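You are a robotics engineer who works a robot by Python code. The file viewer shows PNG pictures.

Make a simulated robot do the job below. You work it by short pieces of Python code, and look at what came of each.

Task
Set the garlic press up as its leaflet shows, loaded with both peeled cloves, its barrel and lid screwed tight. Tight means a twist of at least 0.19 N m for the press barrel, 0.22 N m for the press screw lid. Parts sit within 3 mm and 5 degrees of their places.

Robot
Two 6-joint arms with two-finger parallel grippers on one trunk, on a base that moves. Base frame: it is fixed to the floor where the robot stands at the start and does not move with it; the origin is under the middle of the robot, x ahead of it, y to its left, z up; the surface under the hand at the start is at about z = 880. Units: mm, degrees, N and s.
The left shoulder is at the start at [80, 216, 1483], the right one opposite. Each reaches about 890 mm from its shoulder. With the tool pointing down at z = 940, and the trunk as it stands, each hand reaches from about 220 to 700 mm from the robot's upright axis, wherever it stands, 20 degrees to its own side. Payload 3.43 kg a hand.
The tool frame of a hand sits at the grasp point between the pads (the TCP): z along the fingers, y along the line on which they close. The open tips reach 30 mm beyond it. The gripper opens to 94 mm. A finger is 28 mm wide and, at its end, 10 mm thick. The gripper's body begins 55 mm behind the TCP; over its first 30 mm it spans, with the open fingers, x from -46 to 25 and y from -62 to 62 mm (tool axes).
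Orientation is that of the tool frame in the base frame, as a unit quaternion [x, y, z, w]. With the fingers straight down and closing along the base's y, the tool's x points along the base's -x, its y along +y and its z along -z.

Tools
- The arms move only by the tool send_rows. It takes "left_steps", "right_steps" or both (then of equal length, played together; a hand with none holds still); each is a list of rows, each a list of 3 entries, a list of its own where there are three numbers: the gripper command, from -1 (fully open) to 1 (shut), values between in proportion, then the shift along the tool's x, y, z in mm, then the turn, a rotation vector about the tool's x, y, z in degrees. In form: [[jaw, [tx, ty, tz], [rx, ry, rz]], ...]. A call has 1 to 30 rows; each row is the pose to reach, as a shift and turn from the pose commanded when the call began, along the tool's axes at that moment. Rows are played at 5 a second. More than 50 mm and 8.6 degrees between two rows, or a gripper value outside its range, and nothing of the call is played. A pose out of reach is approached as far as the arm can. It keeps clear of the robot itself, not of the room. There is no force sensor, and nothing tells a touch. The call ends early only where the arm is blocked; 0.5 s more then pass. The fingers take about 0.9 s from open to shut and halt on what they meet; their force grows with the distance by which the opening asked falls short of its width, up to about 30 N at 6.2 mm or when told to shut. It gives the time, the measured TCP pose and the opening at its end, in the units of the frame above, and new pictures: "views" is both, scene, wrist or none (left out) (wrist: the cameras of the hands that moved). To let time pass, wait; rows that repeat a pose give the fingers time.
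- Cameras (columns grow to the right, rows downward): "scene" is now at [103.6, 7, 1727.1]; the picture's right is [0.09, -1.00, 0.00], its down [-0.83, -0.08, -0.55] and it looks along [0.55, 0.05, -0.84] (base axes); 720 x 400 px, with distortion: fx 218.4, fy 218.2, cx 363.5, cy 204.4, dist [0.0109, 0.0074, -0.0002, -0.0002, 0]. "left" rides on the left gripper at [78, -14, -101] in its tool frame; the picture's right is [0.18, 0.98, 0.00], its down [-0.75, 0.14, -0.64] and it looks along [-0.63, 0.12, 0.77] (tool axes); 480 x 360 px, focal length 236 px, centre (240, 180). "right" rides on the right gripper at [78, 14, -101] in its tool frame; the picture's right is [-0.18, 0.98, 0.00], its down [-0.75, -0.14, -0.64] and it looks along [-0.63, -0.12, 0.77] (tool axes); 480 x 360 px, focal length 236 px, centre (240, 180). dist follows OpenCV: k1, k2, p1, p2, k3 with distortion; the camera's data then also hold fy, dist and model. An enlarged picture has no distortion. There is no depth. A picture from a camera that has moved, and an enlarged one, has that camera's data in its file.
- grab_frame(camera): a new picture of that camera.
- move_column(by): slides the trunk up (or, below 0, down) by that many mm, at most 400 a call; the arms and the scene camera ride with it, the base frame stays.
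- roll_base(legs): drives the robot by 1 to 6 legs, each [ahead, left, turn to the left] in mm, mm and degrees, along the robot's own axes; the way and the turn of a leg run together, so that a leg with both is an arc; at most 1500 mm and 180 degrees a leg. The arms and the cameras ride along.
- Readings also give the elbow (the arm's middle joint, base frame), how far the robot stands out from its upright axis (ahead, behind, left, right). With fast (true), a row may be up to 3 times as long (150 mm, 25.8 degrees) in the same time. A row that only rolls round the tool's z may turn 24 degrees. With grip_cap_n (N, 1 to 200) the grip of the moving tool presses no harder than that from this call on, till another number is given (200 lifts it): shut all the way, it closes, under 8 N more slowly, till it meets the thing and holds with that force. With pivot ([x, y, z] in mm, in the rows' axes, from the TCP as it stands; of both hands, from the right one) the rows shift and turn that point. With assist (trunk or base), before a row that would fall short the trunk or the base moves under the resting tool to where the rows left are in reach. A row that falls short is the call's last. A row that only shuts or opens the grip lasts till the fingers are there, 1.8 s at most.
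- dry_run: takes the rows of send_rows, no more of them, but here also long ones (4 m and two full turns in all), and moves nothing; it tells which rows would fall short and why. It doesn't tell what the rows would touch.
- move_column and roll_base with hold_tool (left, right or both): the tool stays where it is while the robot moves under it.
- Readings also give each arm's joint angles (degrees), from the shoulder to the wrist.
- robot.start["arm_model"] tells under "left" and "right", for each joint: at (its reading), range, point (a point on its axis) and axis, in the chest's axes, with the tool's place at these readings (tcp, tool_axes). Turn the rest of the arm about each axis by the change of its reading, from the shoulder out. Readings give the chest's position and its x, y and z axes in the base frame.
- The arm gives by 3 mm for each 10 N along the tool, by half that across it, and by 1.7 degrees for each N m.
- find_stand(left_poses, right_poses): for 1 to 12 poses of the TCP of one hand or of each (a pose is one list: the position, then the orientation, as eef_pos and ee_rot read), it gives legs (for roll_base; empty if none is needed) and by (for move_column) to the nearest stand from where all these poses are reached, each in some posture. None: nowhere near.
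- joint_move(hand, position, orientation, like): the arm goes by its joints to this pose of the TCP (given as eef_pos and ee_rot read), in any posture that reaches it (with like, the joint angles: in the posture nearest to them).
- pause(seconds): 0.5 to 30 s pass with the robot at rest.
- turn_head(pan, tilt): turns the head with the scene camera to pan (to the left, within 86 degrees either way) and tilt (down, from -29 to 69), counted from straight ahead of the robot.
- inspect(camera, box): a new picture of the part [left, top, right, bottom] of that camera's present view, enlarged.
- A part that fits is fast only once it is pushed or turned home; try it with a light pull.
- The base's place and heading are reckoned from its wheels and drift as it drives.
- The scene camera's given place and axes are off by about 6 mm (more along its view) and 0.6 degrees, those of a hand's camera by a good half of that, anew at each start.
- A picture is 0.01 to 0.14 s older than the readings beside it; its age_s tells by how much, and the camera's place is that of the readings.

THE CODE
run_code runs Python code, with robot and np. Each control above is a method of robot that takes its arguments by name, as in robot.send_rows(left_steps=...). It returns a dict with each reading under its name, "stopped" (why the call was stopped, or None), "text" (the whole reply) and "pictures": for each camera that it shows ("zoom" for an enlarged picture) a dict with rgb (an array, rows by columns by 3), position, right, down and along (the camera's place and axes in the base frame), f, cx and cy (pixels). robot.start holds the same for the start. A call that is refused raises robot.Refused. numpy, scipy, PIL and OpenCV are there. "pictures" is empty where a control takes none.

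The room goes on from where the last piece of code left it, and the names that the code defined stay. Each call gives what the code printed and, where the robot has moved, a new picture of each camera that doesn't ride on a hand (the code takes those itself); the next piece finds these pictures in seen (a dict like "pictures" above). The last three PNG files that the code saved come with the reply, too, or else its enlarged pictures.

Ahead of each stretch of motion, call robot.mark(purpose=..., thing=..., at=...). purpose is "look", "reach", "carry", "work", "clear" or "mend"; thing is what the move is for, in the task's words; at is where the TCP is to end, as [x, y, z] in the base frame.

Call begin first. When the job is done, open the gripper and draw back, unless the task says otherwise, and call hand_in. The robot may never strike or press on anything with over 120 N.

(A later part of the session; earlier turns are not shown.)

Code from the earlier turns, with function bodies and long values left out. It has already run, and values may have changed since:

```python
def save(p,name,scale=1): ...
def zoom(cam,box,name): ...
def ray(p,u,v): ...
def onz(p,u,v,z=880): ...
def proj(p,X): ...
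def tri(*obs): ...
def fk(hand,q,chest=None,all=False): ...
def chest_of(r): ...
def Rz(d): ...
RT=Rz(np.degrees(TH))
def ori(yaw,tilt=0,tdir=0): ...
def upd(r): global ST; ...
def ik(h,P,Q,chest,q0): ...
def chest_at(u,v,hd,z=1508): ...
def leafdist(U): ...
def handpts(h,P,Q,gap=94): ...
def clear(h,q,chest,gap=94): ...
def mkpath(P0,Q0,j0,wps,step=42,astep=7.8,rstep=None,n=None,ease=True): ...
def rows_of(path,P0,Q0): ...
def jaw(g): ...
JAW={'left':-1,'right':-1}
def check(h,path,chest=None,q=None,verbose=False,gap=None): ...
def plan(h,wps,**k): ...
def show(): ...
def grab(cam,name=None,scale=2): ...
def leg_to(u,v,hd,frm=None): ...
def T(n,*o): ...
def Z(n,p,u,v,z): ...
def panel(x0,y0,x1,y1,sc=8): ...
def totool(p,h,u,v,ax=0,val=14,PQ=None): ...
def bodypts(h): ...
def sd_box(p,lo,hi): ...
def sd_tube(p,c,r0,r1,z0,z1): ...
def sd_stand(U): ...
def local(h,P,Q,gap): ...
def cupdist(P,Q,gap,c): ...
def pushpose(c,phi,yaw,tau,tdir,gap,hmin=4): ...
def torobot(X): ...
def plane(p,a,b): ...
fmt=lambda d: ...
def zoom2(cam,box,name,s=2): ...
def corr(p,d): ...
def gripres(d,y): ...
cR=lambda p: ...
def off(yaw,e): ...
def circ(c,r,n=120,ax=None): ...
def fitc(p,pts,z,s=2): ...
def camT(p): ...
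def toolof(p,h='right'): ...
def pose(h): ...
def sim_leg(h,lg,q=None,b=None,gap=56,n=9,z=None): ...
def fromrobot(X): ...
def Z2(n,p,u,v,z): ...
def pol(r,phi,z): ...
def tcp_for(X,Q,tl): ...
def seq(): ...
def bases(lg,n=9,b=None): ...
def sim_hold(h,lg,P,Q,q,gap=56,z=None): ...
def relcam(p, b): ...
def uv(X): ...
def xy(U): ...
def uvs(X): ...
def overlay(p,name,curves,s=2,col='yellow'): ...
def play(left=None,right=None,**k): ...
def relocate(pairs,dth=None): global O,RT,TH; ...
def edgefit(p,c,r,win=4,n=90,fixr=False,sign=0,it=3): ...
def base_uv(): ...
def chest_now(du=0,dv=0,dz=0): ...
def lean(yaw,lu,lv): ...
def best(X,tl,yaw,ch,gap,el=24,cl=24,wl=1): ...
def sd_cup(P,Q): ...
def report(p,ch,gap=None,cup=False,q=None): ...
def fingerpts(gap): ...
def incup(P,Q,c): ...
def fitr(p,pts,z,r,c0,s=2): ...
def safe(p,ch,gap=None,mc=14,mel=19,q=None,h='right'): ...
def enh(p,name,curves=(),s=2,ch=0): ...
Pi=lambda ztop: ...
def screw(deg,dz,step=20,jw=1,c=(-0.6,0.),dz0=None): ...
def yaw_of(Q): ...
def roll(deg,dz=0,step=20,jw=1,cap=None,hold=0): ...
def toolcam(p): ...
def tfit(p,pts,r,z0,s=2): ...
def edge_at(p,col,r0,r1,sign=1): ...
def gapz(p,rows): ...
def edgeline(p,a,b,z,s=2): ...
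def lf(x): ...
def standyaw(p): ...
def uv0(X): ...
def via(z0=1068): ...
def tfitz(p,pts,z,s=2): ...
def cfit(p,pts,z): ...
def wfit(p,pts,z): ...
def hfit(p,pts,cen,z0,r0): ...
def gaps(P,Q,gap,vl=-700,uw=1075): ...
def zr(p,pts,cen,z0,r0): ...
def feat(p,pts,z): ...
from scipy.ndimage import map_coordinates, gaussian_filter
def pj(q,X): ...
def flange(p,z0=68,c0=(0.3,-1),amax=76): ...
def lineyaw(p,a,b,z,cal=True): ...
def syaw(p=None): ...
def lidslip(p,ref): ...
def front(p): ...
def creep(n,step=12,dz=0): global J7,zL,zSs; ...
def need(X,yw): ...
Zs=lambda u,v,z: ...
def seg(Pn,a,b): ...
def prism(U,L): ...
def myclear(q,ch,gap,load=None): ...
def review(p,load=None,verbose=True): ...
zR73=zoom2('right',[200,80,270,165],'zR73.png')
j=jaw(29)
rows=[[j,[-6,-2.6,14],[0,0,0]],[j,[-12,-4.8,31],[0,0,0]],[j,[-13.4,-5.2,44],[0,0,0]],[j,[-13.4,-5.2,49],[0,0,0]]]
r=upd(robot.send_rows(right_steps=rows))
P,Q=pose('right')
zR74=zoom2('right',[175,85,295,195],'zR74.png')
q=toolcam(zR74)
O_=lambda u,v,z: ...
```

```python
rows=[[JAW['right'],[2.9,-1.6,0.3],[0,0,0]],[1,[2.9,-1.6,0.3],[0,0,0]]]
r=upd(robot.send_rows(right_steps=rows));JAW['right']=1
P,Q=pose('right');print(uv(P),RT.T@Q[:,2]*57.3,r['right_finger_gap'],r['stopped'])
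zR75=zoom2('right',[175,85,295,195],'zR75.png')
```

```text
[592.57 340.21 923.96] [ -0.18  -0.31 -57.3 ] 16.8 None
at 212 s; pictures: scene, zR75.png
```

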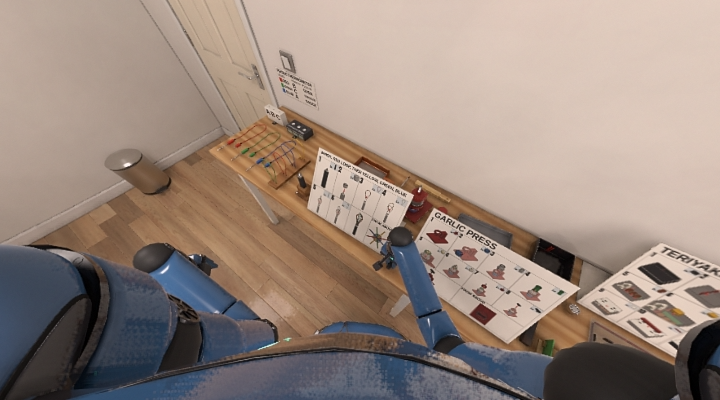

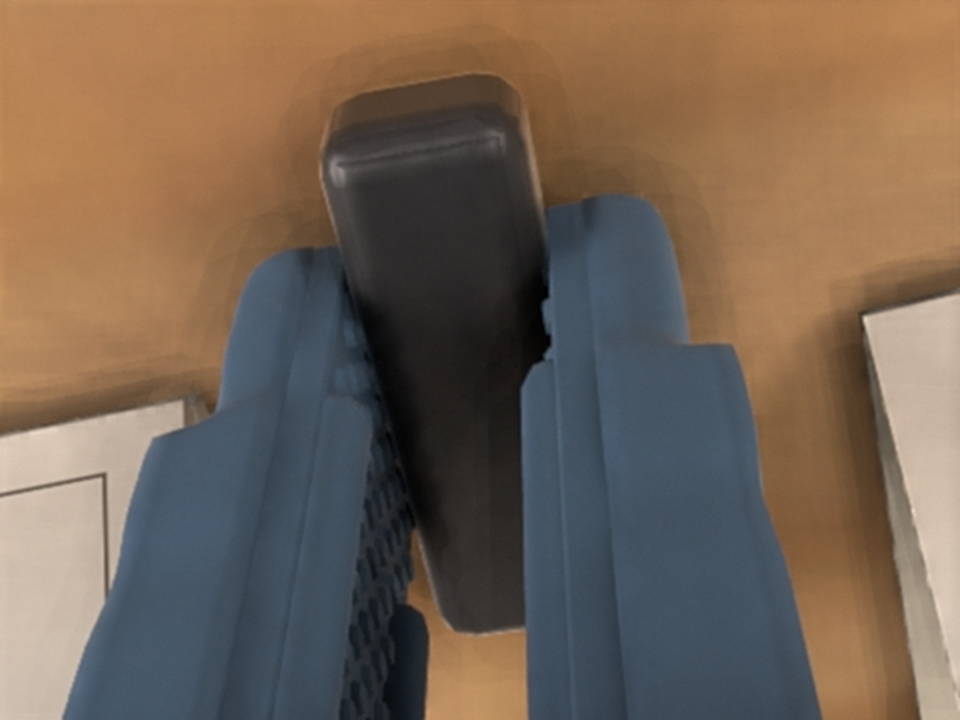

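```python
q=toolcam(zR75);O_=lambda u,v,z:onz(q,u/2,v/2,z)
for z in (20,21.5,23):
    F=O_(515,629,z);N=O_(418,119,z);print(z,F,N,(F+N)/2,np.linalg.norm(F-N))
LOAD=np.array([[x,y,z] for x in(-28,0,28) for y in(-9,9) for z in(20,33)]+[[x,y,46] for x in(-11,11) for y in(-11,11)],float)
P,Q=pose('right');Pu=uv(P)
wps=[(xy([Pu[0]-3,Pu[1],975]),ori(358),1),(xy([606,346,1068]),ori(350,10,52),1),(xy([664,348,1160]),ori(335,26,45),1),(xy([745,354,1216]),ori(315,32,40),1),(xy([822,382,1206]),ori(290,23,36),1),(xy([864,398,1168]),ori(270,8,35),1),(xy([873.3,402,1140]),ori(261.5),1)]
p=plan('right',wps,step=40,astep=7.5)
print(len(p),review(p,LOAD))
d=robot.dry_run(right_steps=rows_of(p,*pose('right')));print(d['text'][:300])
```

```text
20 [-26.22  -1.51  20.  ] [27.9   0.34 20.  ] [ 0.84 -0.58 20.  ] 54.15055259944013
21.5 [-27.48  -1.73  21.5 ] [27.32  0.15 21.5 ] [-0.08 -0.79 21.5 ] 54.82352055127623
23 [-28.73  -1.94  23.  ] [26.74 -0.04 23.  ] [-1.   -0.99 23.  ] 55.49648850311233
[590. 340. 946.] e0.0 [-22.  -2.   0. 100.  -0. -98.  56.] [ 11.  83.  51. 230.]
[590. 340. 986.] e0.0 [ -22.   -2.    0.  107.    0. -104.   57.] [ 23. 105.  72. 231.]
[ 595.  343. 1025.] e0.0 [ -22.   -2.    0.  115.    0. -107.   59.] [ 35. 126.  90. 231.]
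[ 605.  346. 1064.] e0.0 [ -21.   -1.    0.  121.   -0. -110.   62.] [ 46. 145. 105. 228.]
[ 619.  347. 1099.] e0.0 [ -19.   -1.    0.  126.   -0. -110.   65.] [ 51. 165. 116. 225.]
[ 640.  347. 1132.] e0.0 [ -17.    1.    0.  130.   -0. -110.   68.] [ 49. 178. 121. 219.]
[ 664.  348. 1160.] e0.0 [ -14.    3.    0.  132.   -0. -109.   71.] [ 44. 184. 125. 211.]
[ 692.  349. 1186.] e0.0 [ -11.    8.    0.  131.    0. -111.   75.] [ 36. 180. 130. 194.]
[ 723.  351. 1209.] e0.0 [  -9.   12.    0.  129.    1. -111.   80.] [ 31. 169. 135. 177.]
[ 751.  355. 1216.] e0.0 [  -7.   15.    0.  126.    1. -110.   85.] [ 27. 157. 133. 166.]
[ 775.  363. 1214.] e0.0 [  -6.   20.    0.  120.    0. -110.   92.] [ 34. 143. 130. 153.]
[ 798.  372. 1211.] e0.0 [  -5.   24.    0.  113.   -0. -110.   98.] [ 45. 130. 131. 142.]
[ 818.  380. 1207.] e0.0 [  -5.   27.    0.  107.   -0. -110.  104.] [ 59. 121. 132. 134.]
[ 833.  386. 1201.] e0.0 [  -5.   31.    0.  100.   -1. -111.  110.] [ 71. 114. 131. 127.]
[ 847.  392. 1190.] e0.0 [  -4.   34.    0.   92.   -1. -111.  116.] [ 79. 108. 129. 121.]
[ 859.  396. 1177.] e0.0 [  -4.   38.    0.   84.   -0. -111.  122.] [ 82. 104. 127. 116.]
[ 867.  399. 1162.] e0.0 [  -4.   41.    0.   76.   -0. -111.  127.] [ 79. 103. 125. 114.]
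[ 872.  401. 1147.] e0.0 [  -3.   44.    0.   68.   -0. -110.  131.] [ 76. 102. 122. 115.]
[ 873.  402. 1140.] e0.0 [  -3.   45.    0.   65.   -0. -109.  133.] [ 74. 102. 121. 116.]
19 [ 11.12  83.37  51.4  114.19]
every row is in reach
at 212 s; pictures: scene
```

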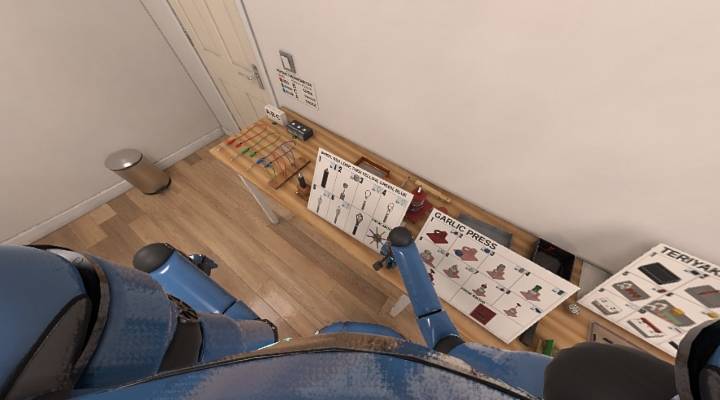

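```python
robot.mark(purpose="carry",thing="black T-handle",at=[float(x) for x in xy([873.3,402,1099])])
r=play(right=p)
zR76=zoom2('right',[180,30,300,120],'zR76.png')
R59=grab('right','R59.png')
zS40=zoom2('scene',[400,165,440,205],'zS40.png')
```

```text
right at [ 871.55  400.86 1136.36] err [-1.75 -1.14 -3.64] rot err [0.49 0.21 0.1 ] gap 16.8 q [-3.1, 44.3, 0.0, 65.2, 0.5, -109.3, 133.1] chest z 1508.5
at 216 s; pictures: scene, zR76.png, R59.png, zS40.png
```

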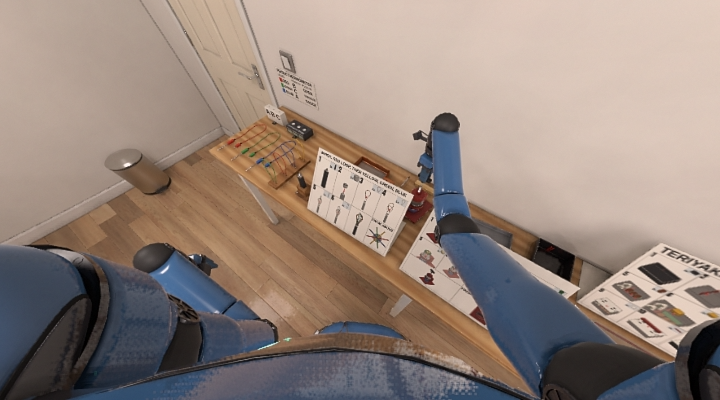

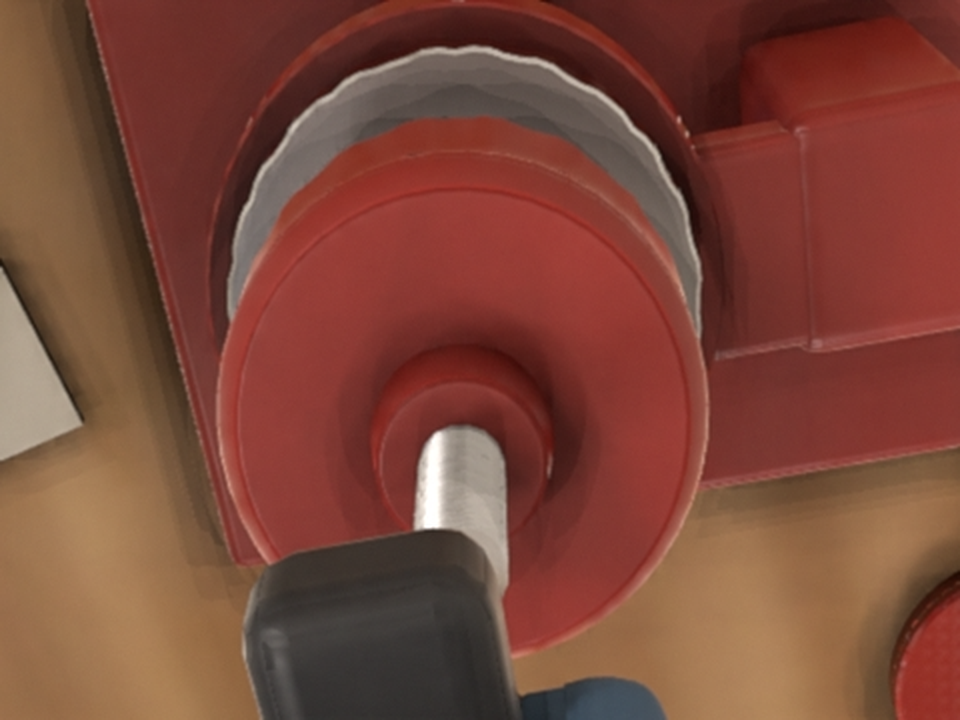

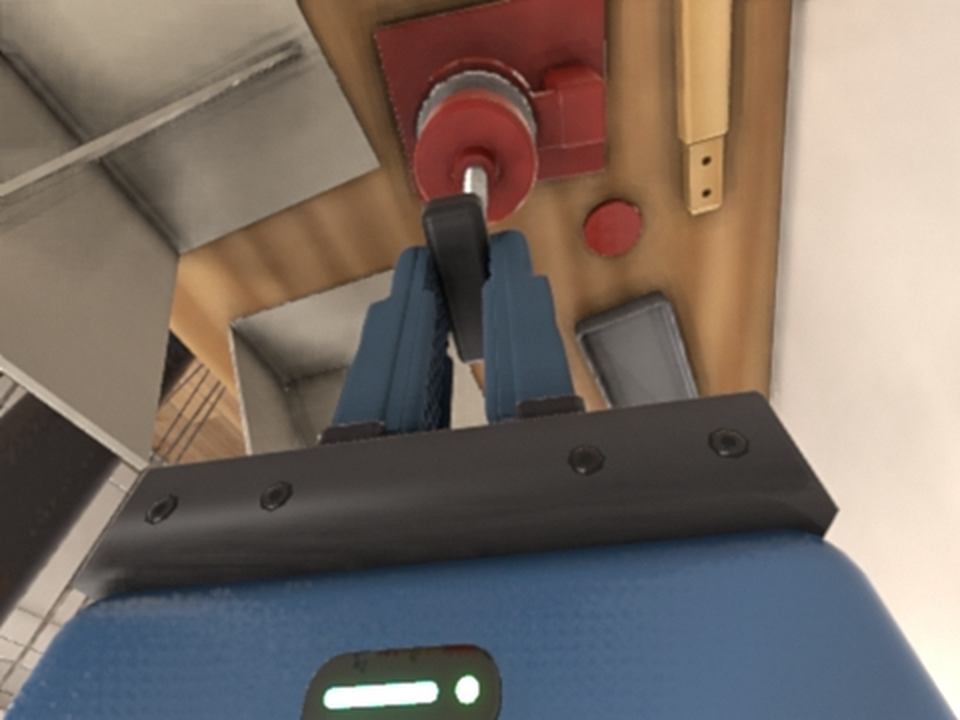

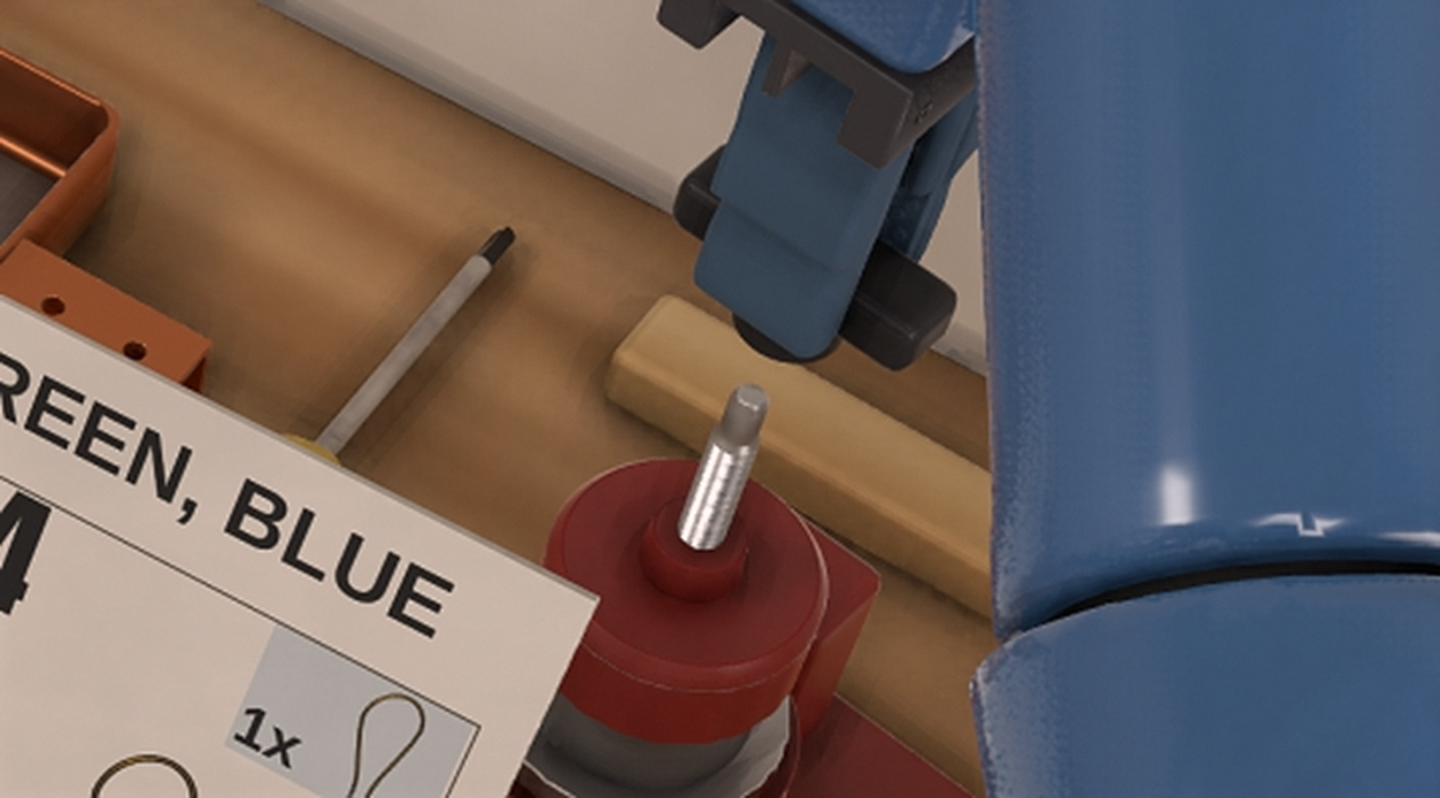

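```python
lt=[(237,405),(252,325),(300,255),(375,205),(460,188),(545,202),(620,252),(672,330),(691,420),(680,500),(640,575),(585,622),(525,648),(250,495),(278,555)]
s=tfit(zR76,lt,26.9,128);print(s,[cfit(zR76,lt,z) for z in (126,128,130)])
ls=[(217,400),(232,315),(280,232),(360,172),(460,152),(555,170),(635,225),(690,310),(709,415),(697,505),(650,580),(590,625),(235,505)]
print(tfit(zR76,ls,29.6,131))
bs=[(381,460),(392,415),(425,388),(465,381),(510,395),(540,430),(548,465),(535,510),(395,505)]
print('boss',cfit(zR76,bs,s[2]-10))
q=toolcam(zR76);zp=s[2]+122
for a,b in [((90,0),(230,550)),((705,487),(958,447)),((720,358),(803,346))]:
    d=onz(q,b[0]/2,b[1]/2,zp)-onz(q,a[0]/2,a[1]/2,zp);print(np.degrees(np.arctan2(d[1],d[0])))
q=toolcam(R59)
for a,b in [((374,30),(412,165)),((605,0),(606,168)),((376,26),(500,1)),((540,180),(604,171))]:
    d=onz(q,b[0]/2,b[1]/2,zp)-onz(q,a[0]/2,a[1]/2,zp);print(np.degrees(np.arctan2(d[1],d[0])))
P,Q=pose('right');print(Q.T@np.array([0,0,-1.])*57.3)
print('scene: tip',uv(onz(zS40,750/2,396/2,1066.5)),'boss',uv(onz(zS40,698/2,535/2,1019)),'hub',uv(onz(zS40,787/2,323/2,1066.5+s[2]-57.5-46)))
```

```text
[  1.26   1.97 127.94   0.36] [array([ 1.89,  2.09, 26.67,  0.36]), array([ 1.24,  1.97, 26.91,  0.37]), array([ 0.6 ,  1.84, 27.14,  0.37])]
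[  1.23   1.89 132.     0.49]
boss [1.63 2.04 9.46 0.36]
-179.1597583086001
91.36938378295667
92.45492282004733
179.0920699975265
-179.82819472458826
91.11752061419614
92.37530969128873
[-0.45  0.28 57.3 ]
scene: tip [ 860.93  404.74 1066.5 ] boss [ 861.33  405.33 1019.  ] hub [ 860.88  402.7  1090.94]
at 216 s; pictures: none, as the robot has not moved
```

```python
rows=[[1,[1,1.3,7],[0,0,.5]],[1,[1.7,2.3,15],[0,0,1]],[1,[1.8,2.4,20],[0,0,1]]]
r=upd(robot.send_rows(right_steps=rows))
P,Q=pose('right');print(uv(P),Q.T@np.array([0,0,-1.])*57.3,r['right_finger_gap'],r['stopped'])
zR77=zoom2('right',[180,35,300,125],'zR77.png')
zS41=zoom2('scene',[408,172,432,199],'zS41.png')
```

```text
[ 875.34  402.7  1117.59] [-0.43  0.28 57.3 ] 16.8 None
at 217 s; pictures: scene, zR77.png, zS41.png
```

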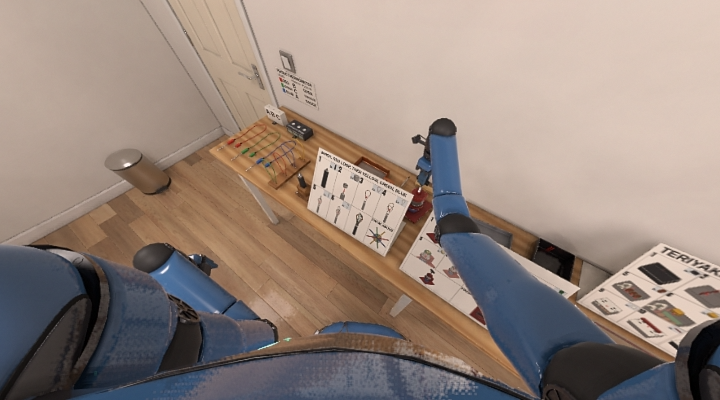

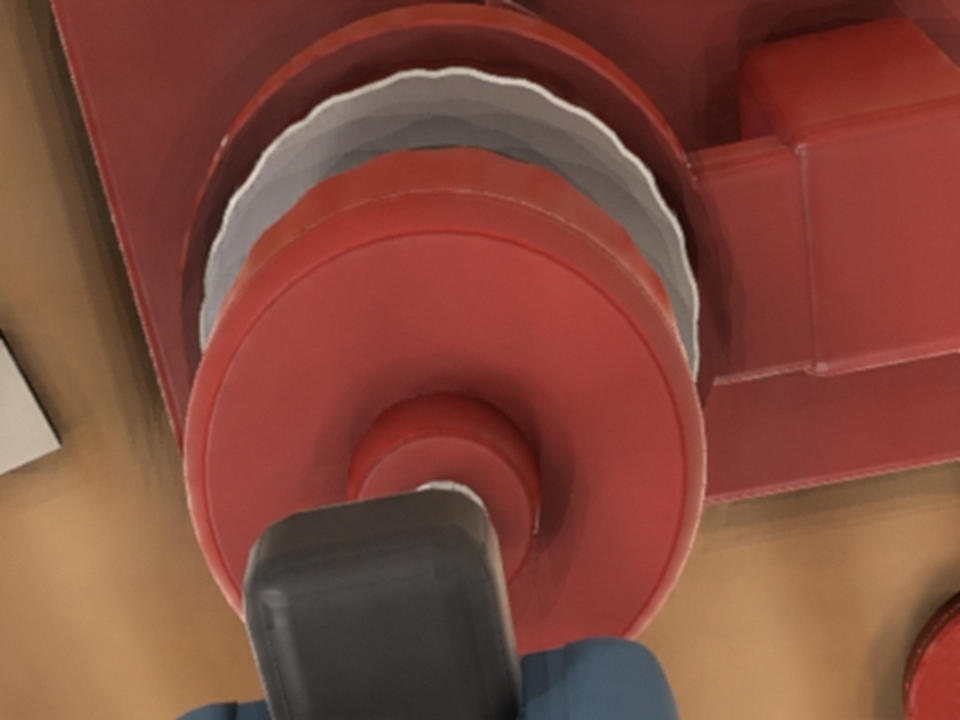

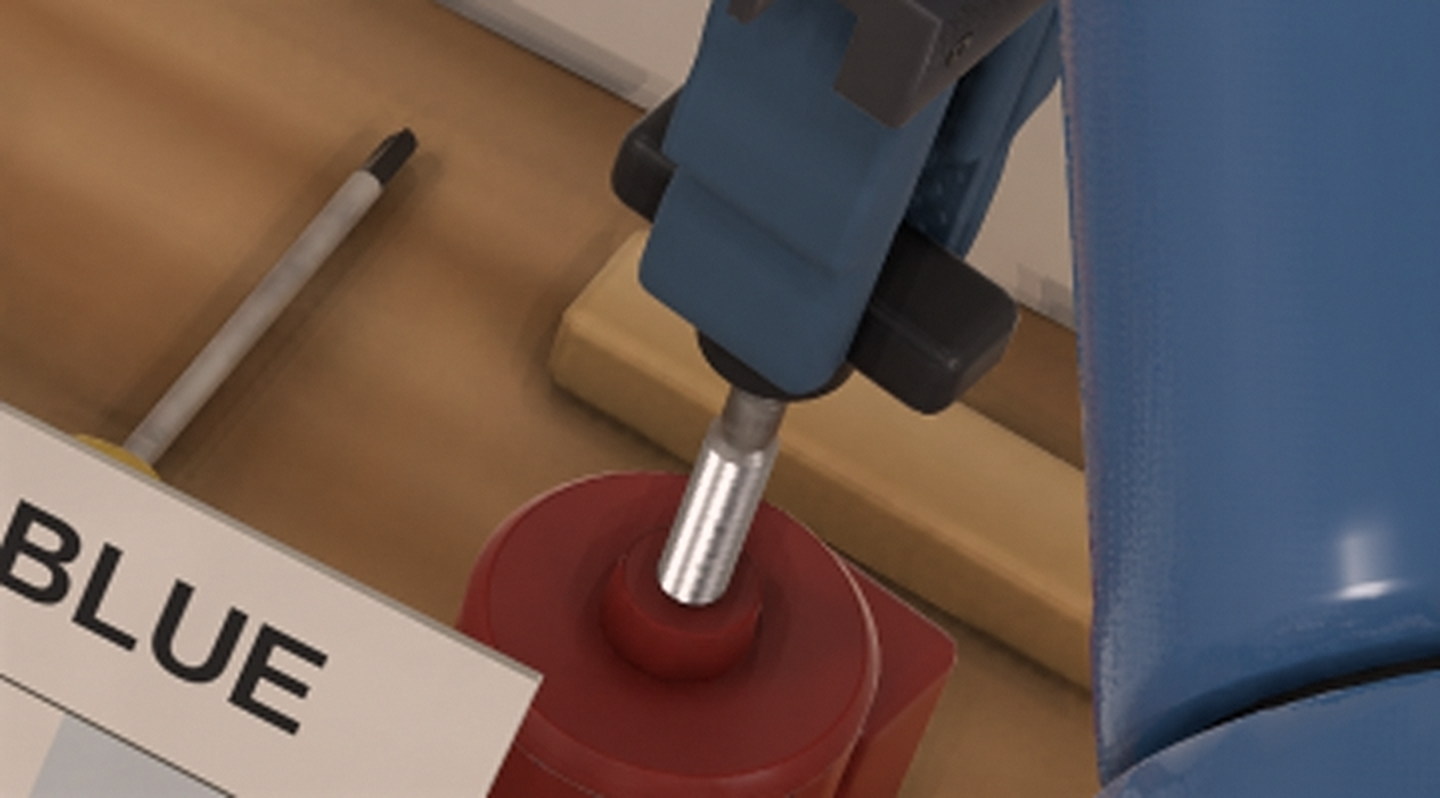

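```python
lt=[(207,470),(225,375),(275,298),(355,247),(440,231),(530,246),(610,297),(665,380),(686,470),(672,560),(635,625),(222,555)]
s=tfit(zR77,lt,26.9,108);print(s)
dx,dy=s[0]+.45+.1,s[1]-.28+.7;print(dx,dy)
dx=float(np.clip((dx-0.5)/2,-1,1));dy=float(np.clip(dy,-1,1))
gapz=s[2]-57.5-46;print('gap',gapz)
P,Q=pose('right')
robot.mark(purpose="work",thing="black T-handle",at=[float(x) for x in P+[0,0,-gapz-13.8]])
DZ=float(gapz+9)
rows=[[1,[dx,dy,z],[0,0,0]] for z in (DZ-11,DZ-8,DZ-5.5,DZ-3,DZ)]
r=upd(robot.send_rows(right_steps=rows))
P,Q=pose('right');print(uv(P),Q.T@np.array([0,0,-1.])*57.3,r['right_finger_gap'],r['stopped'])
zR78=zoom2('right',[180,35,300,125],'zR78.png')
zS42=zoom2('scene',[408,172,432,199],'zS42.png')
```

```text
[ -2.28  -0.69 109.56   0.31]
-1.7293938841731105 -0.26579074211795484
gap 6.0605700640295055
[ 874.59  401.24 1104.35] [-0.56  0.41 57.3 ] 16.8 None
at 218 s; pictures: scene, zR78.png, zS42.png
```

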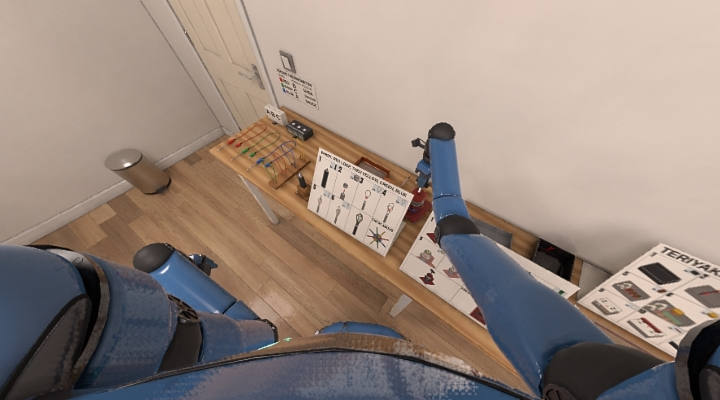

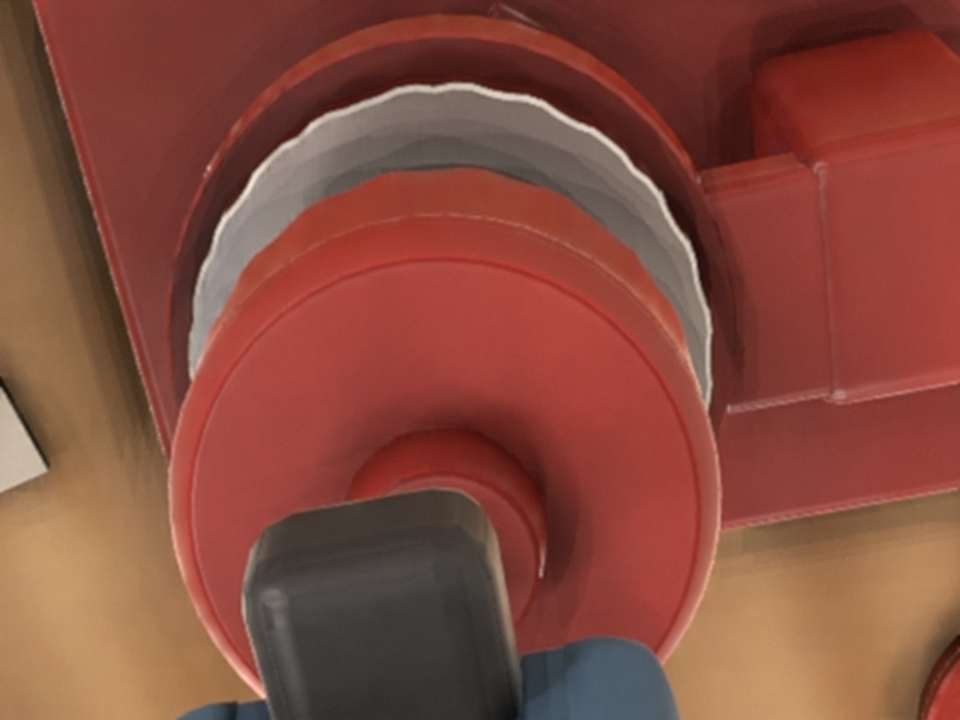

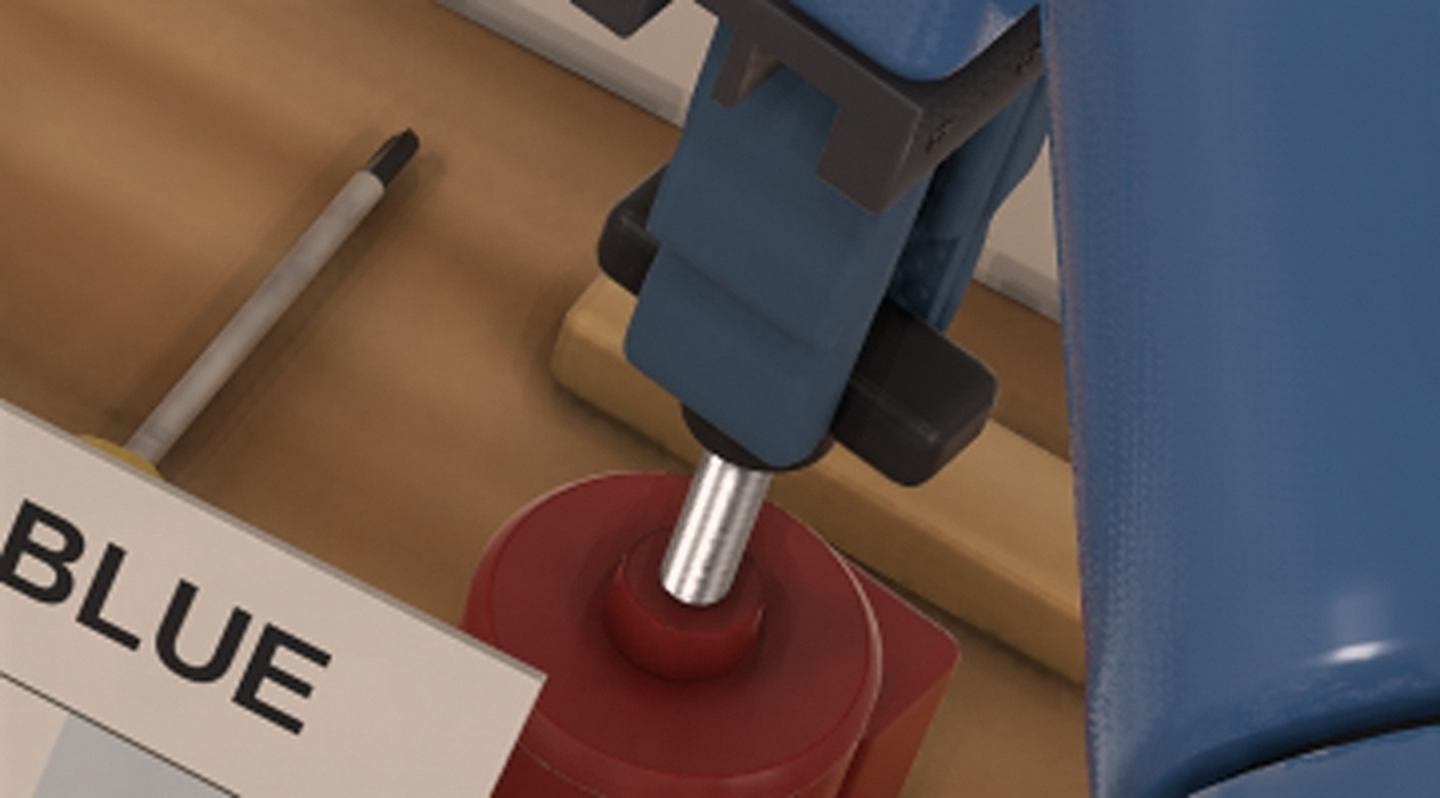

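```python
def lidtop(p,z0,c0=(-1,-.6),a0=-75,a1=100):
    """dark line round the lid's flat top"""
    q=toolcam(p);im=gaussian_filter(p['rgb'].astype(float).sum(2),.7);x=np.array([c0[0],c0[1],z0])
    for it in range(3):
        pts=[]
        for a in np.radians(np.arange(a0,a1,3)):
            rr=np.arange(25.6,28.2,.03);U=pj(q,np.c_[x[0]+rr*np.cos(a),x[1]+rr*np.sin(a),np.full(len(rr),x[2])])
            v=map_coordinates(im,[U[:,1]-.5,U[:,0]-.5],order=1);v=v-np.polyval(np.polyfit(rr,v,1),rr);i=np.argmin(v)
            if 3<i<len(rr)-3: pts.append(U[i]*2)
        pts=np.array(pts);k=tfit(p,pts,26.9,x[2]);X=np.array([onz(q,u/2,v/2,k[2])[:2] for u,v in pts]);e=np.abs(np.linalg.norm(X-k[:2],axis=1)-26.9)
        k=tfit(p,pts[e<max(.3,np.percentile(e,80))],26.9,k[2]);x=k[:3]
    return k
print(lidtop(zR76,128,(1.2,2)),lidtop(zR77,109,(-2,-.7)),lidtop(zR78,96))
rows=[[1,[0,0,z],[0,0,0]] for z in (3,6,9,12,14,14)]
r=upd(robot.send_rows(right_steps=rows))
P,Q=pose('right');print(uv(P),Q.T@np.array([0,0,-1.])*57.3,r['right_finger_gap'],r['stopped'])
zR79=zoom2('right',[180,35,300,125],'zR79.png');print(lidtop(zR79,90))
zS43=zoom2('scene',[408,172,432,199],'zS43.png')
```

```text
[  0.8    1.65 129.25   0.14] [ -2.28  -0.93 109.32   0.11] [-1.32 -0.65 95.23  0.11]
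[ 873.12  401.9  1099.25] [-0.44  0.18 57.3 ] 16.8 None
[-1.45 -0.56 90.78  0.11]
at 220 s; pictures: scene, zR79.png, zS43.png
```

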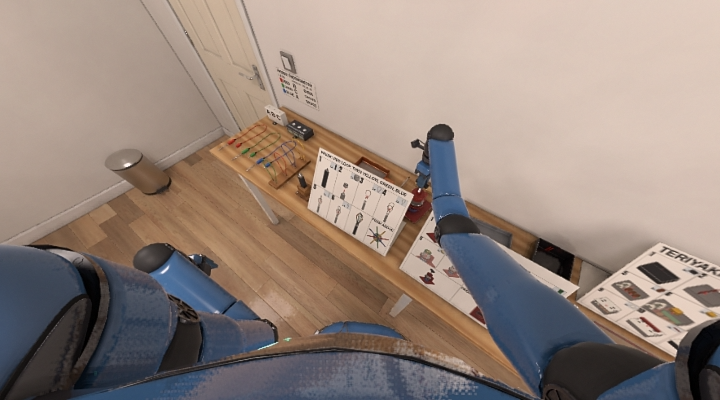

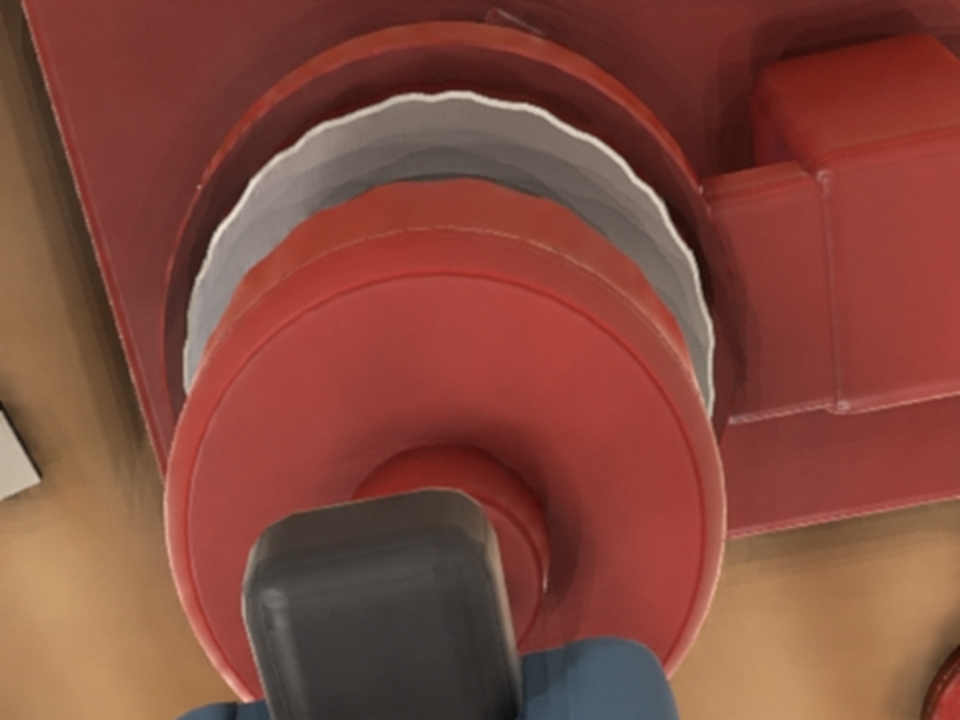

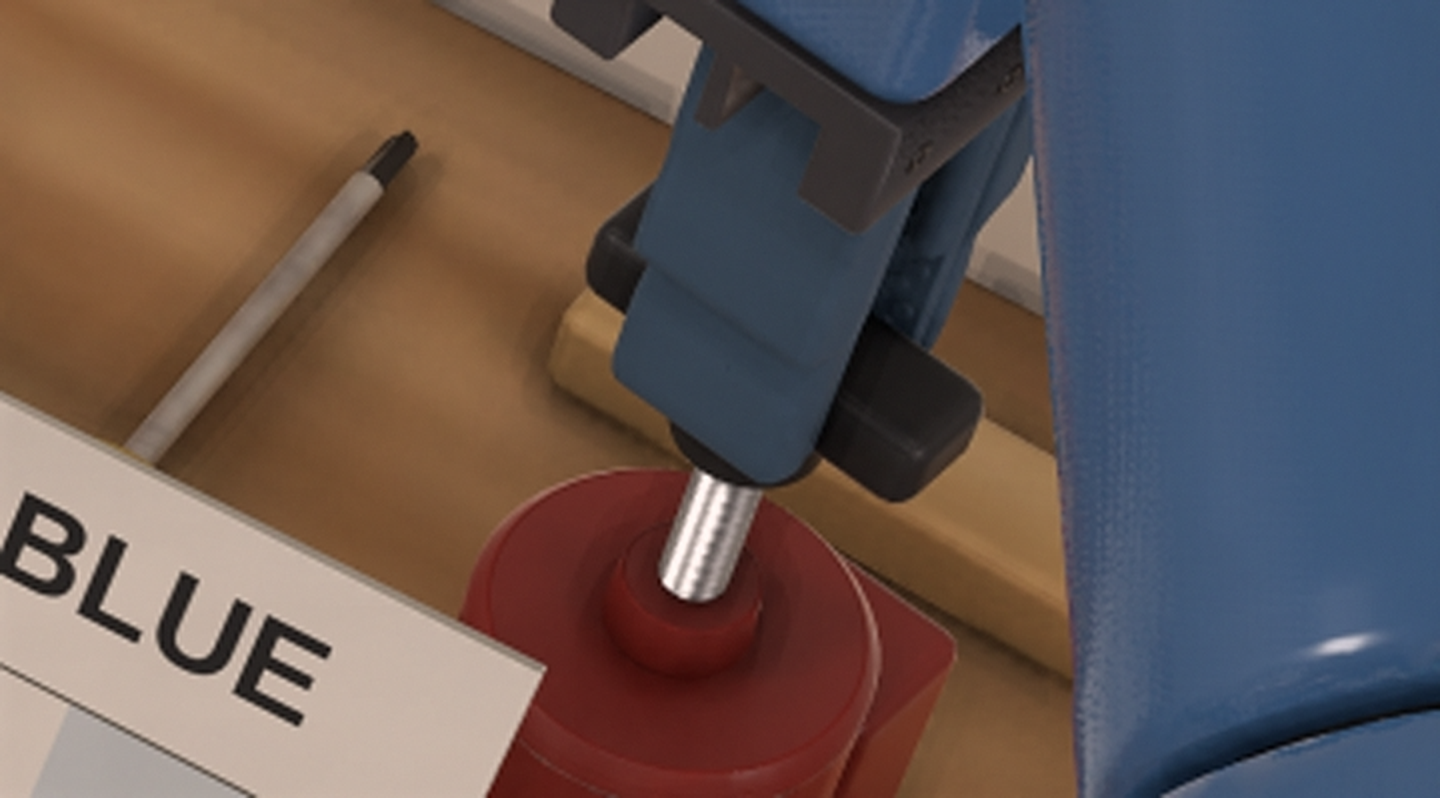

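```python
rows=[[1,[0,0,z],[0,0,0]] for z in (-5,-10,-12.5,-12.5)]
r=upd(robot.send_rows(right_steps=rows))
P,Q=pose('right');print(uv(P),r['right_finger_gap'],r['stopped'])
zR80=zoom2('right',[180,35,300,125],'zR80.png');print(lidtop(zR80,91))
zS44=zoom2('scene',[408,172,432,199],'zS44.png')
zS45=zoom2('scene',[400,185,440,225],'zS45.png');print(syaw(zS45))
```

```text
[ 873.72  401.77 1100.08] 16.8 None
[-1.48 -0.5  90.97  0.11]
(-9.29, 353.21, 0.14)
at 221 s; pictures: scene, zR80.png, zS44.png, zS45.png
```

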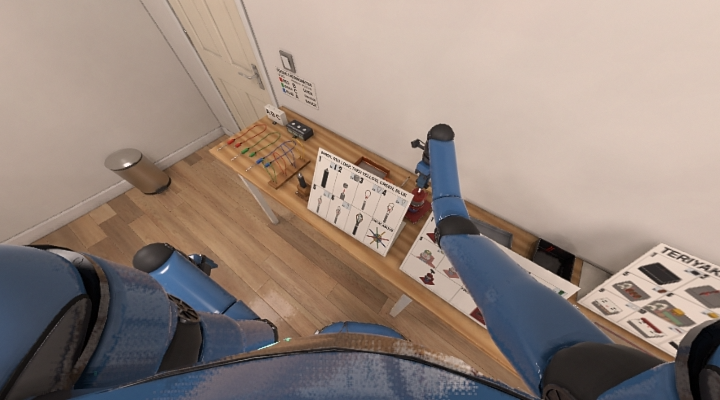

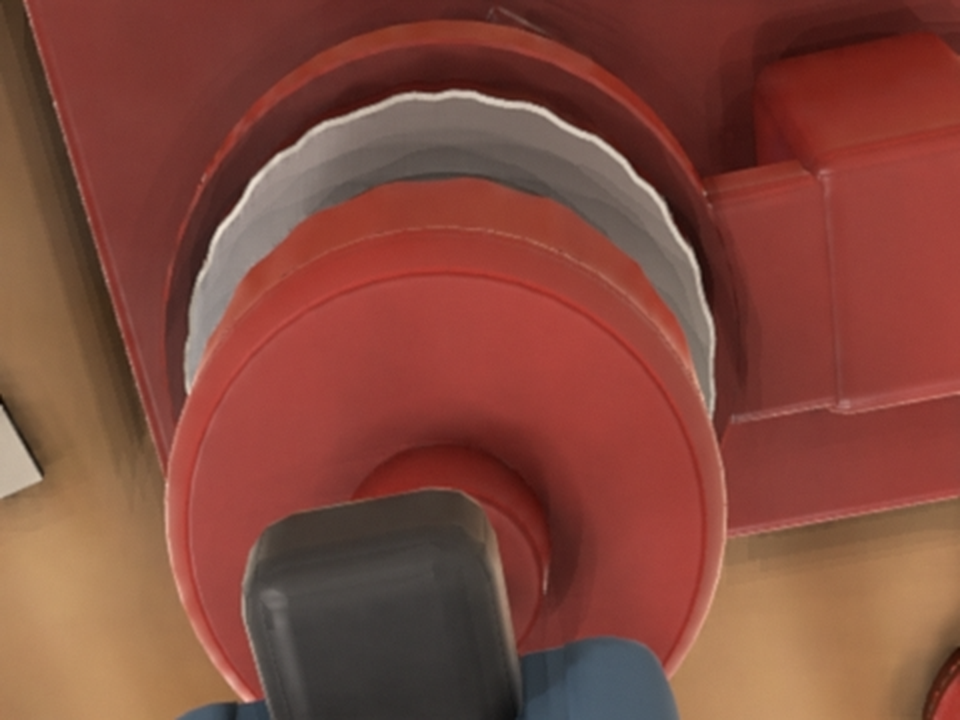

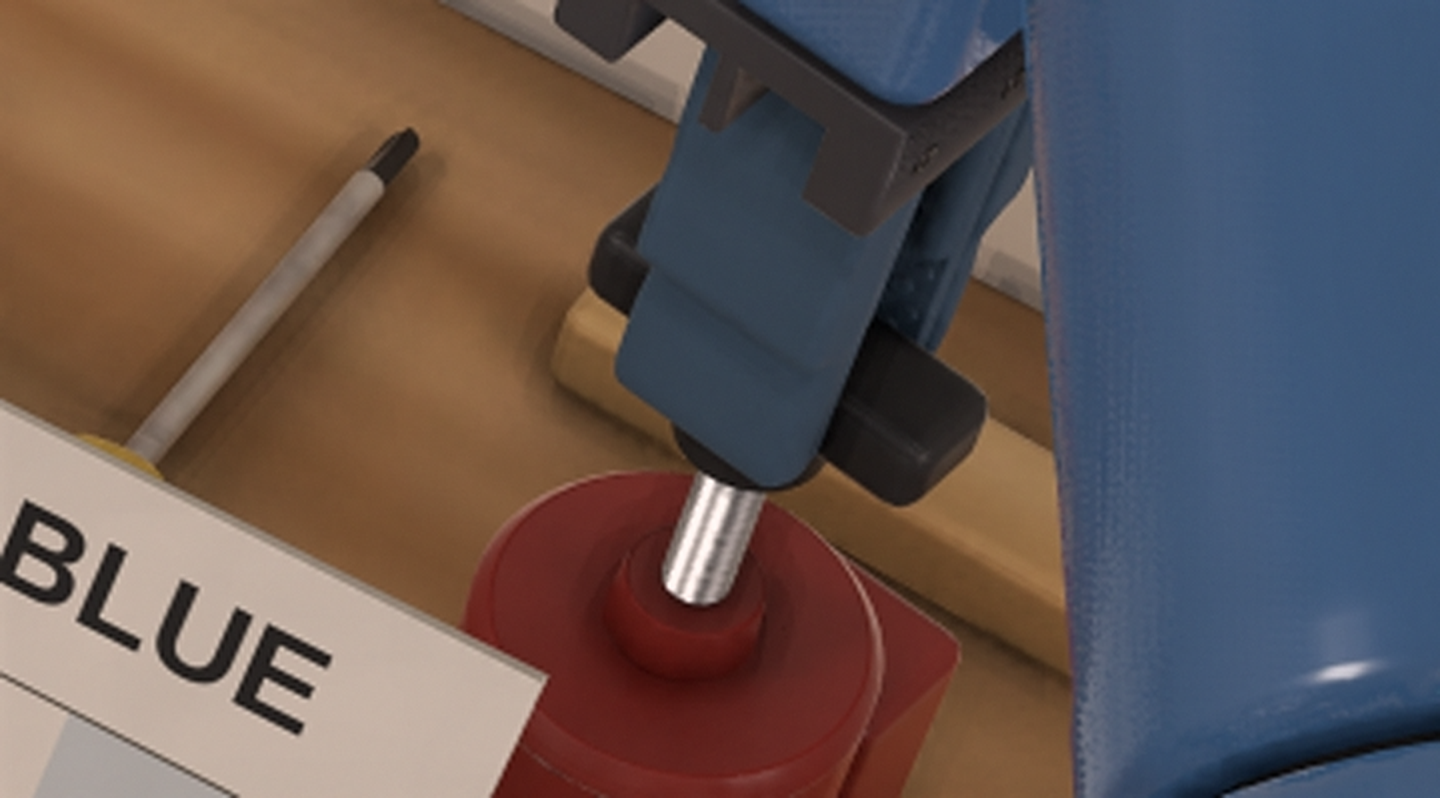

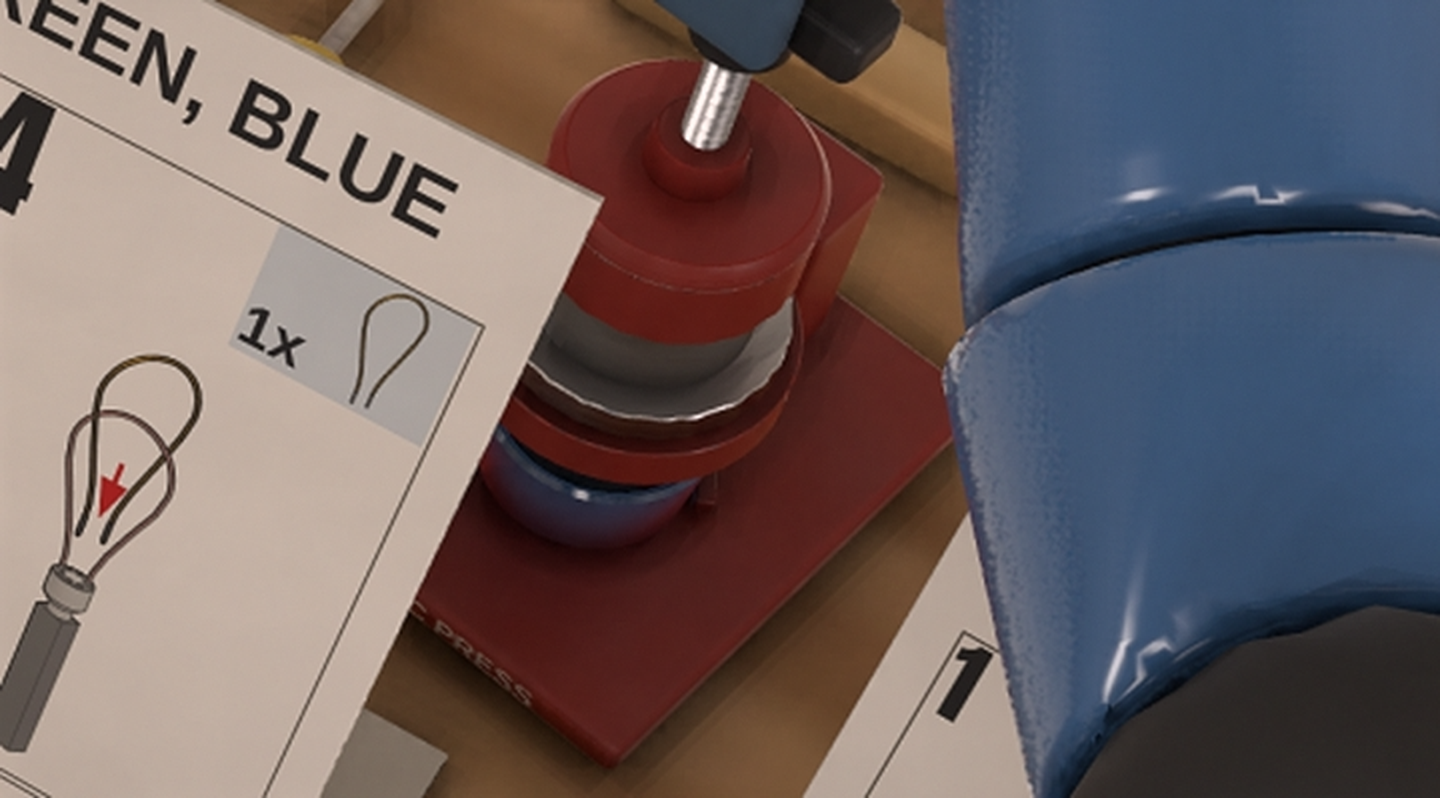

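```python
j=jaw(60)
JAW['right']=j
wps=[(xy([873.3,401,1138]),ori(260.5),j),(xy([862,385,1172]),ori(262,11,35),-1),(xy([835,345,1215]),ori(265,24,33),-1)]
p=plan('right',wps,step=36,astep=7.5)
print(len(p),review(p,verbose=False))
rows=[[j,[0,0,1.5],[0,0,0]]]+rows_of(p,*pose('right'))
d=robot.dry_run(right_steps=rows);print(d['text'][:200])
if 'every row is in reach' in d['text']:
    robot.mark(purpose="clear",thing="black T-handle",at=[float(x) for x in wps[-1][0]])
    r=upd(robot.send_rows(right_steps=rows));JAW['right']=-1
    print(uv(pose('right')[0]),r['right_finger_gap'],r['stopped'])
    R60=grab('right','R60.png')
    zS46=zoom2('scene',[400,175,440,225],'zS46.png')
```

```text
6 [ 48.17  93.05 106.79 114.64]
every row is in reach
[ 834.59  343.17 1217.03] 94.1 None
at 222 s; pictures: scene, R60.png, zS46.png
```

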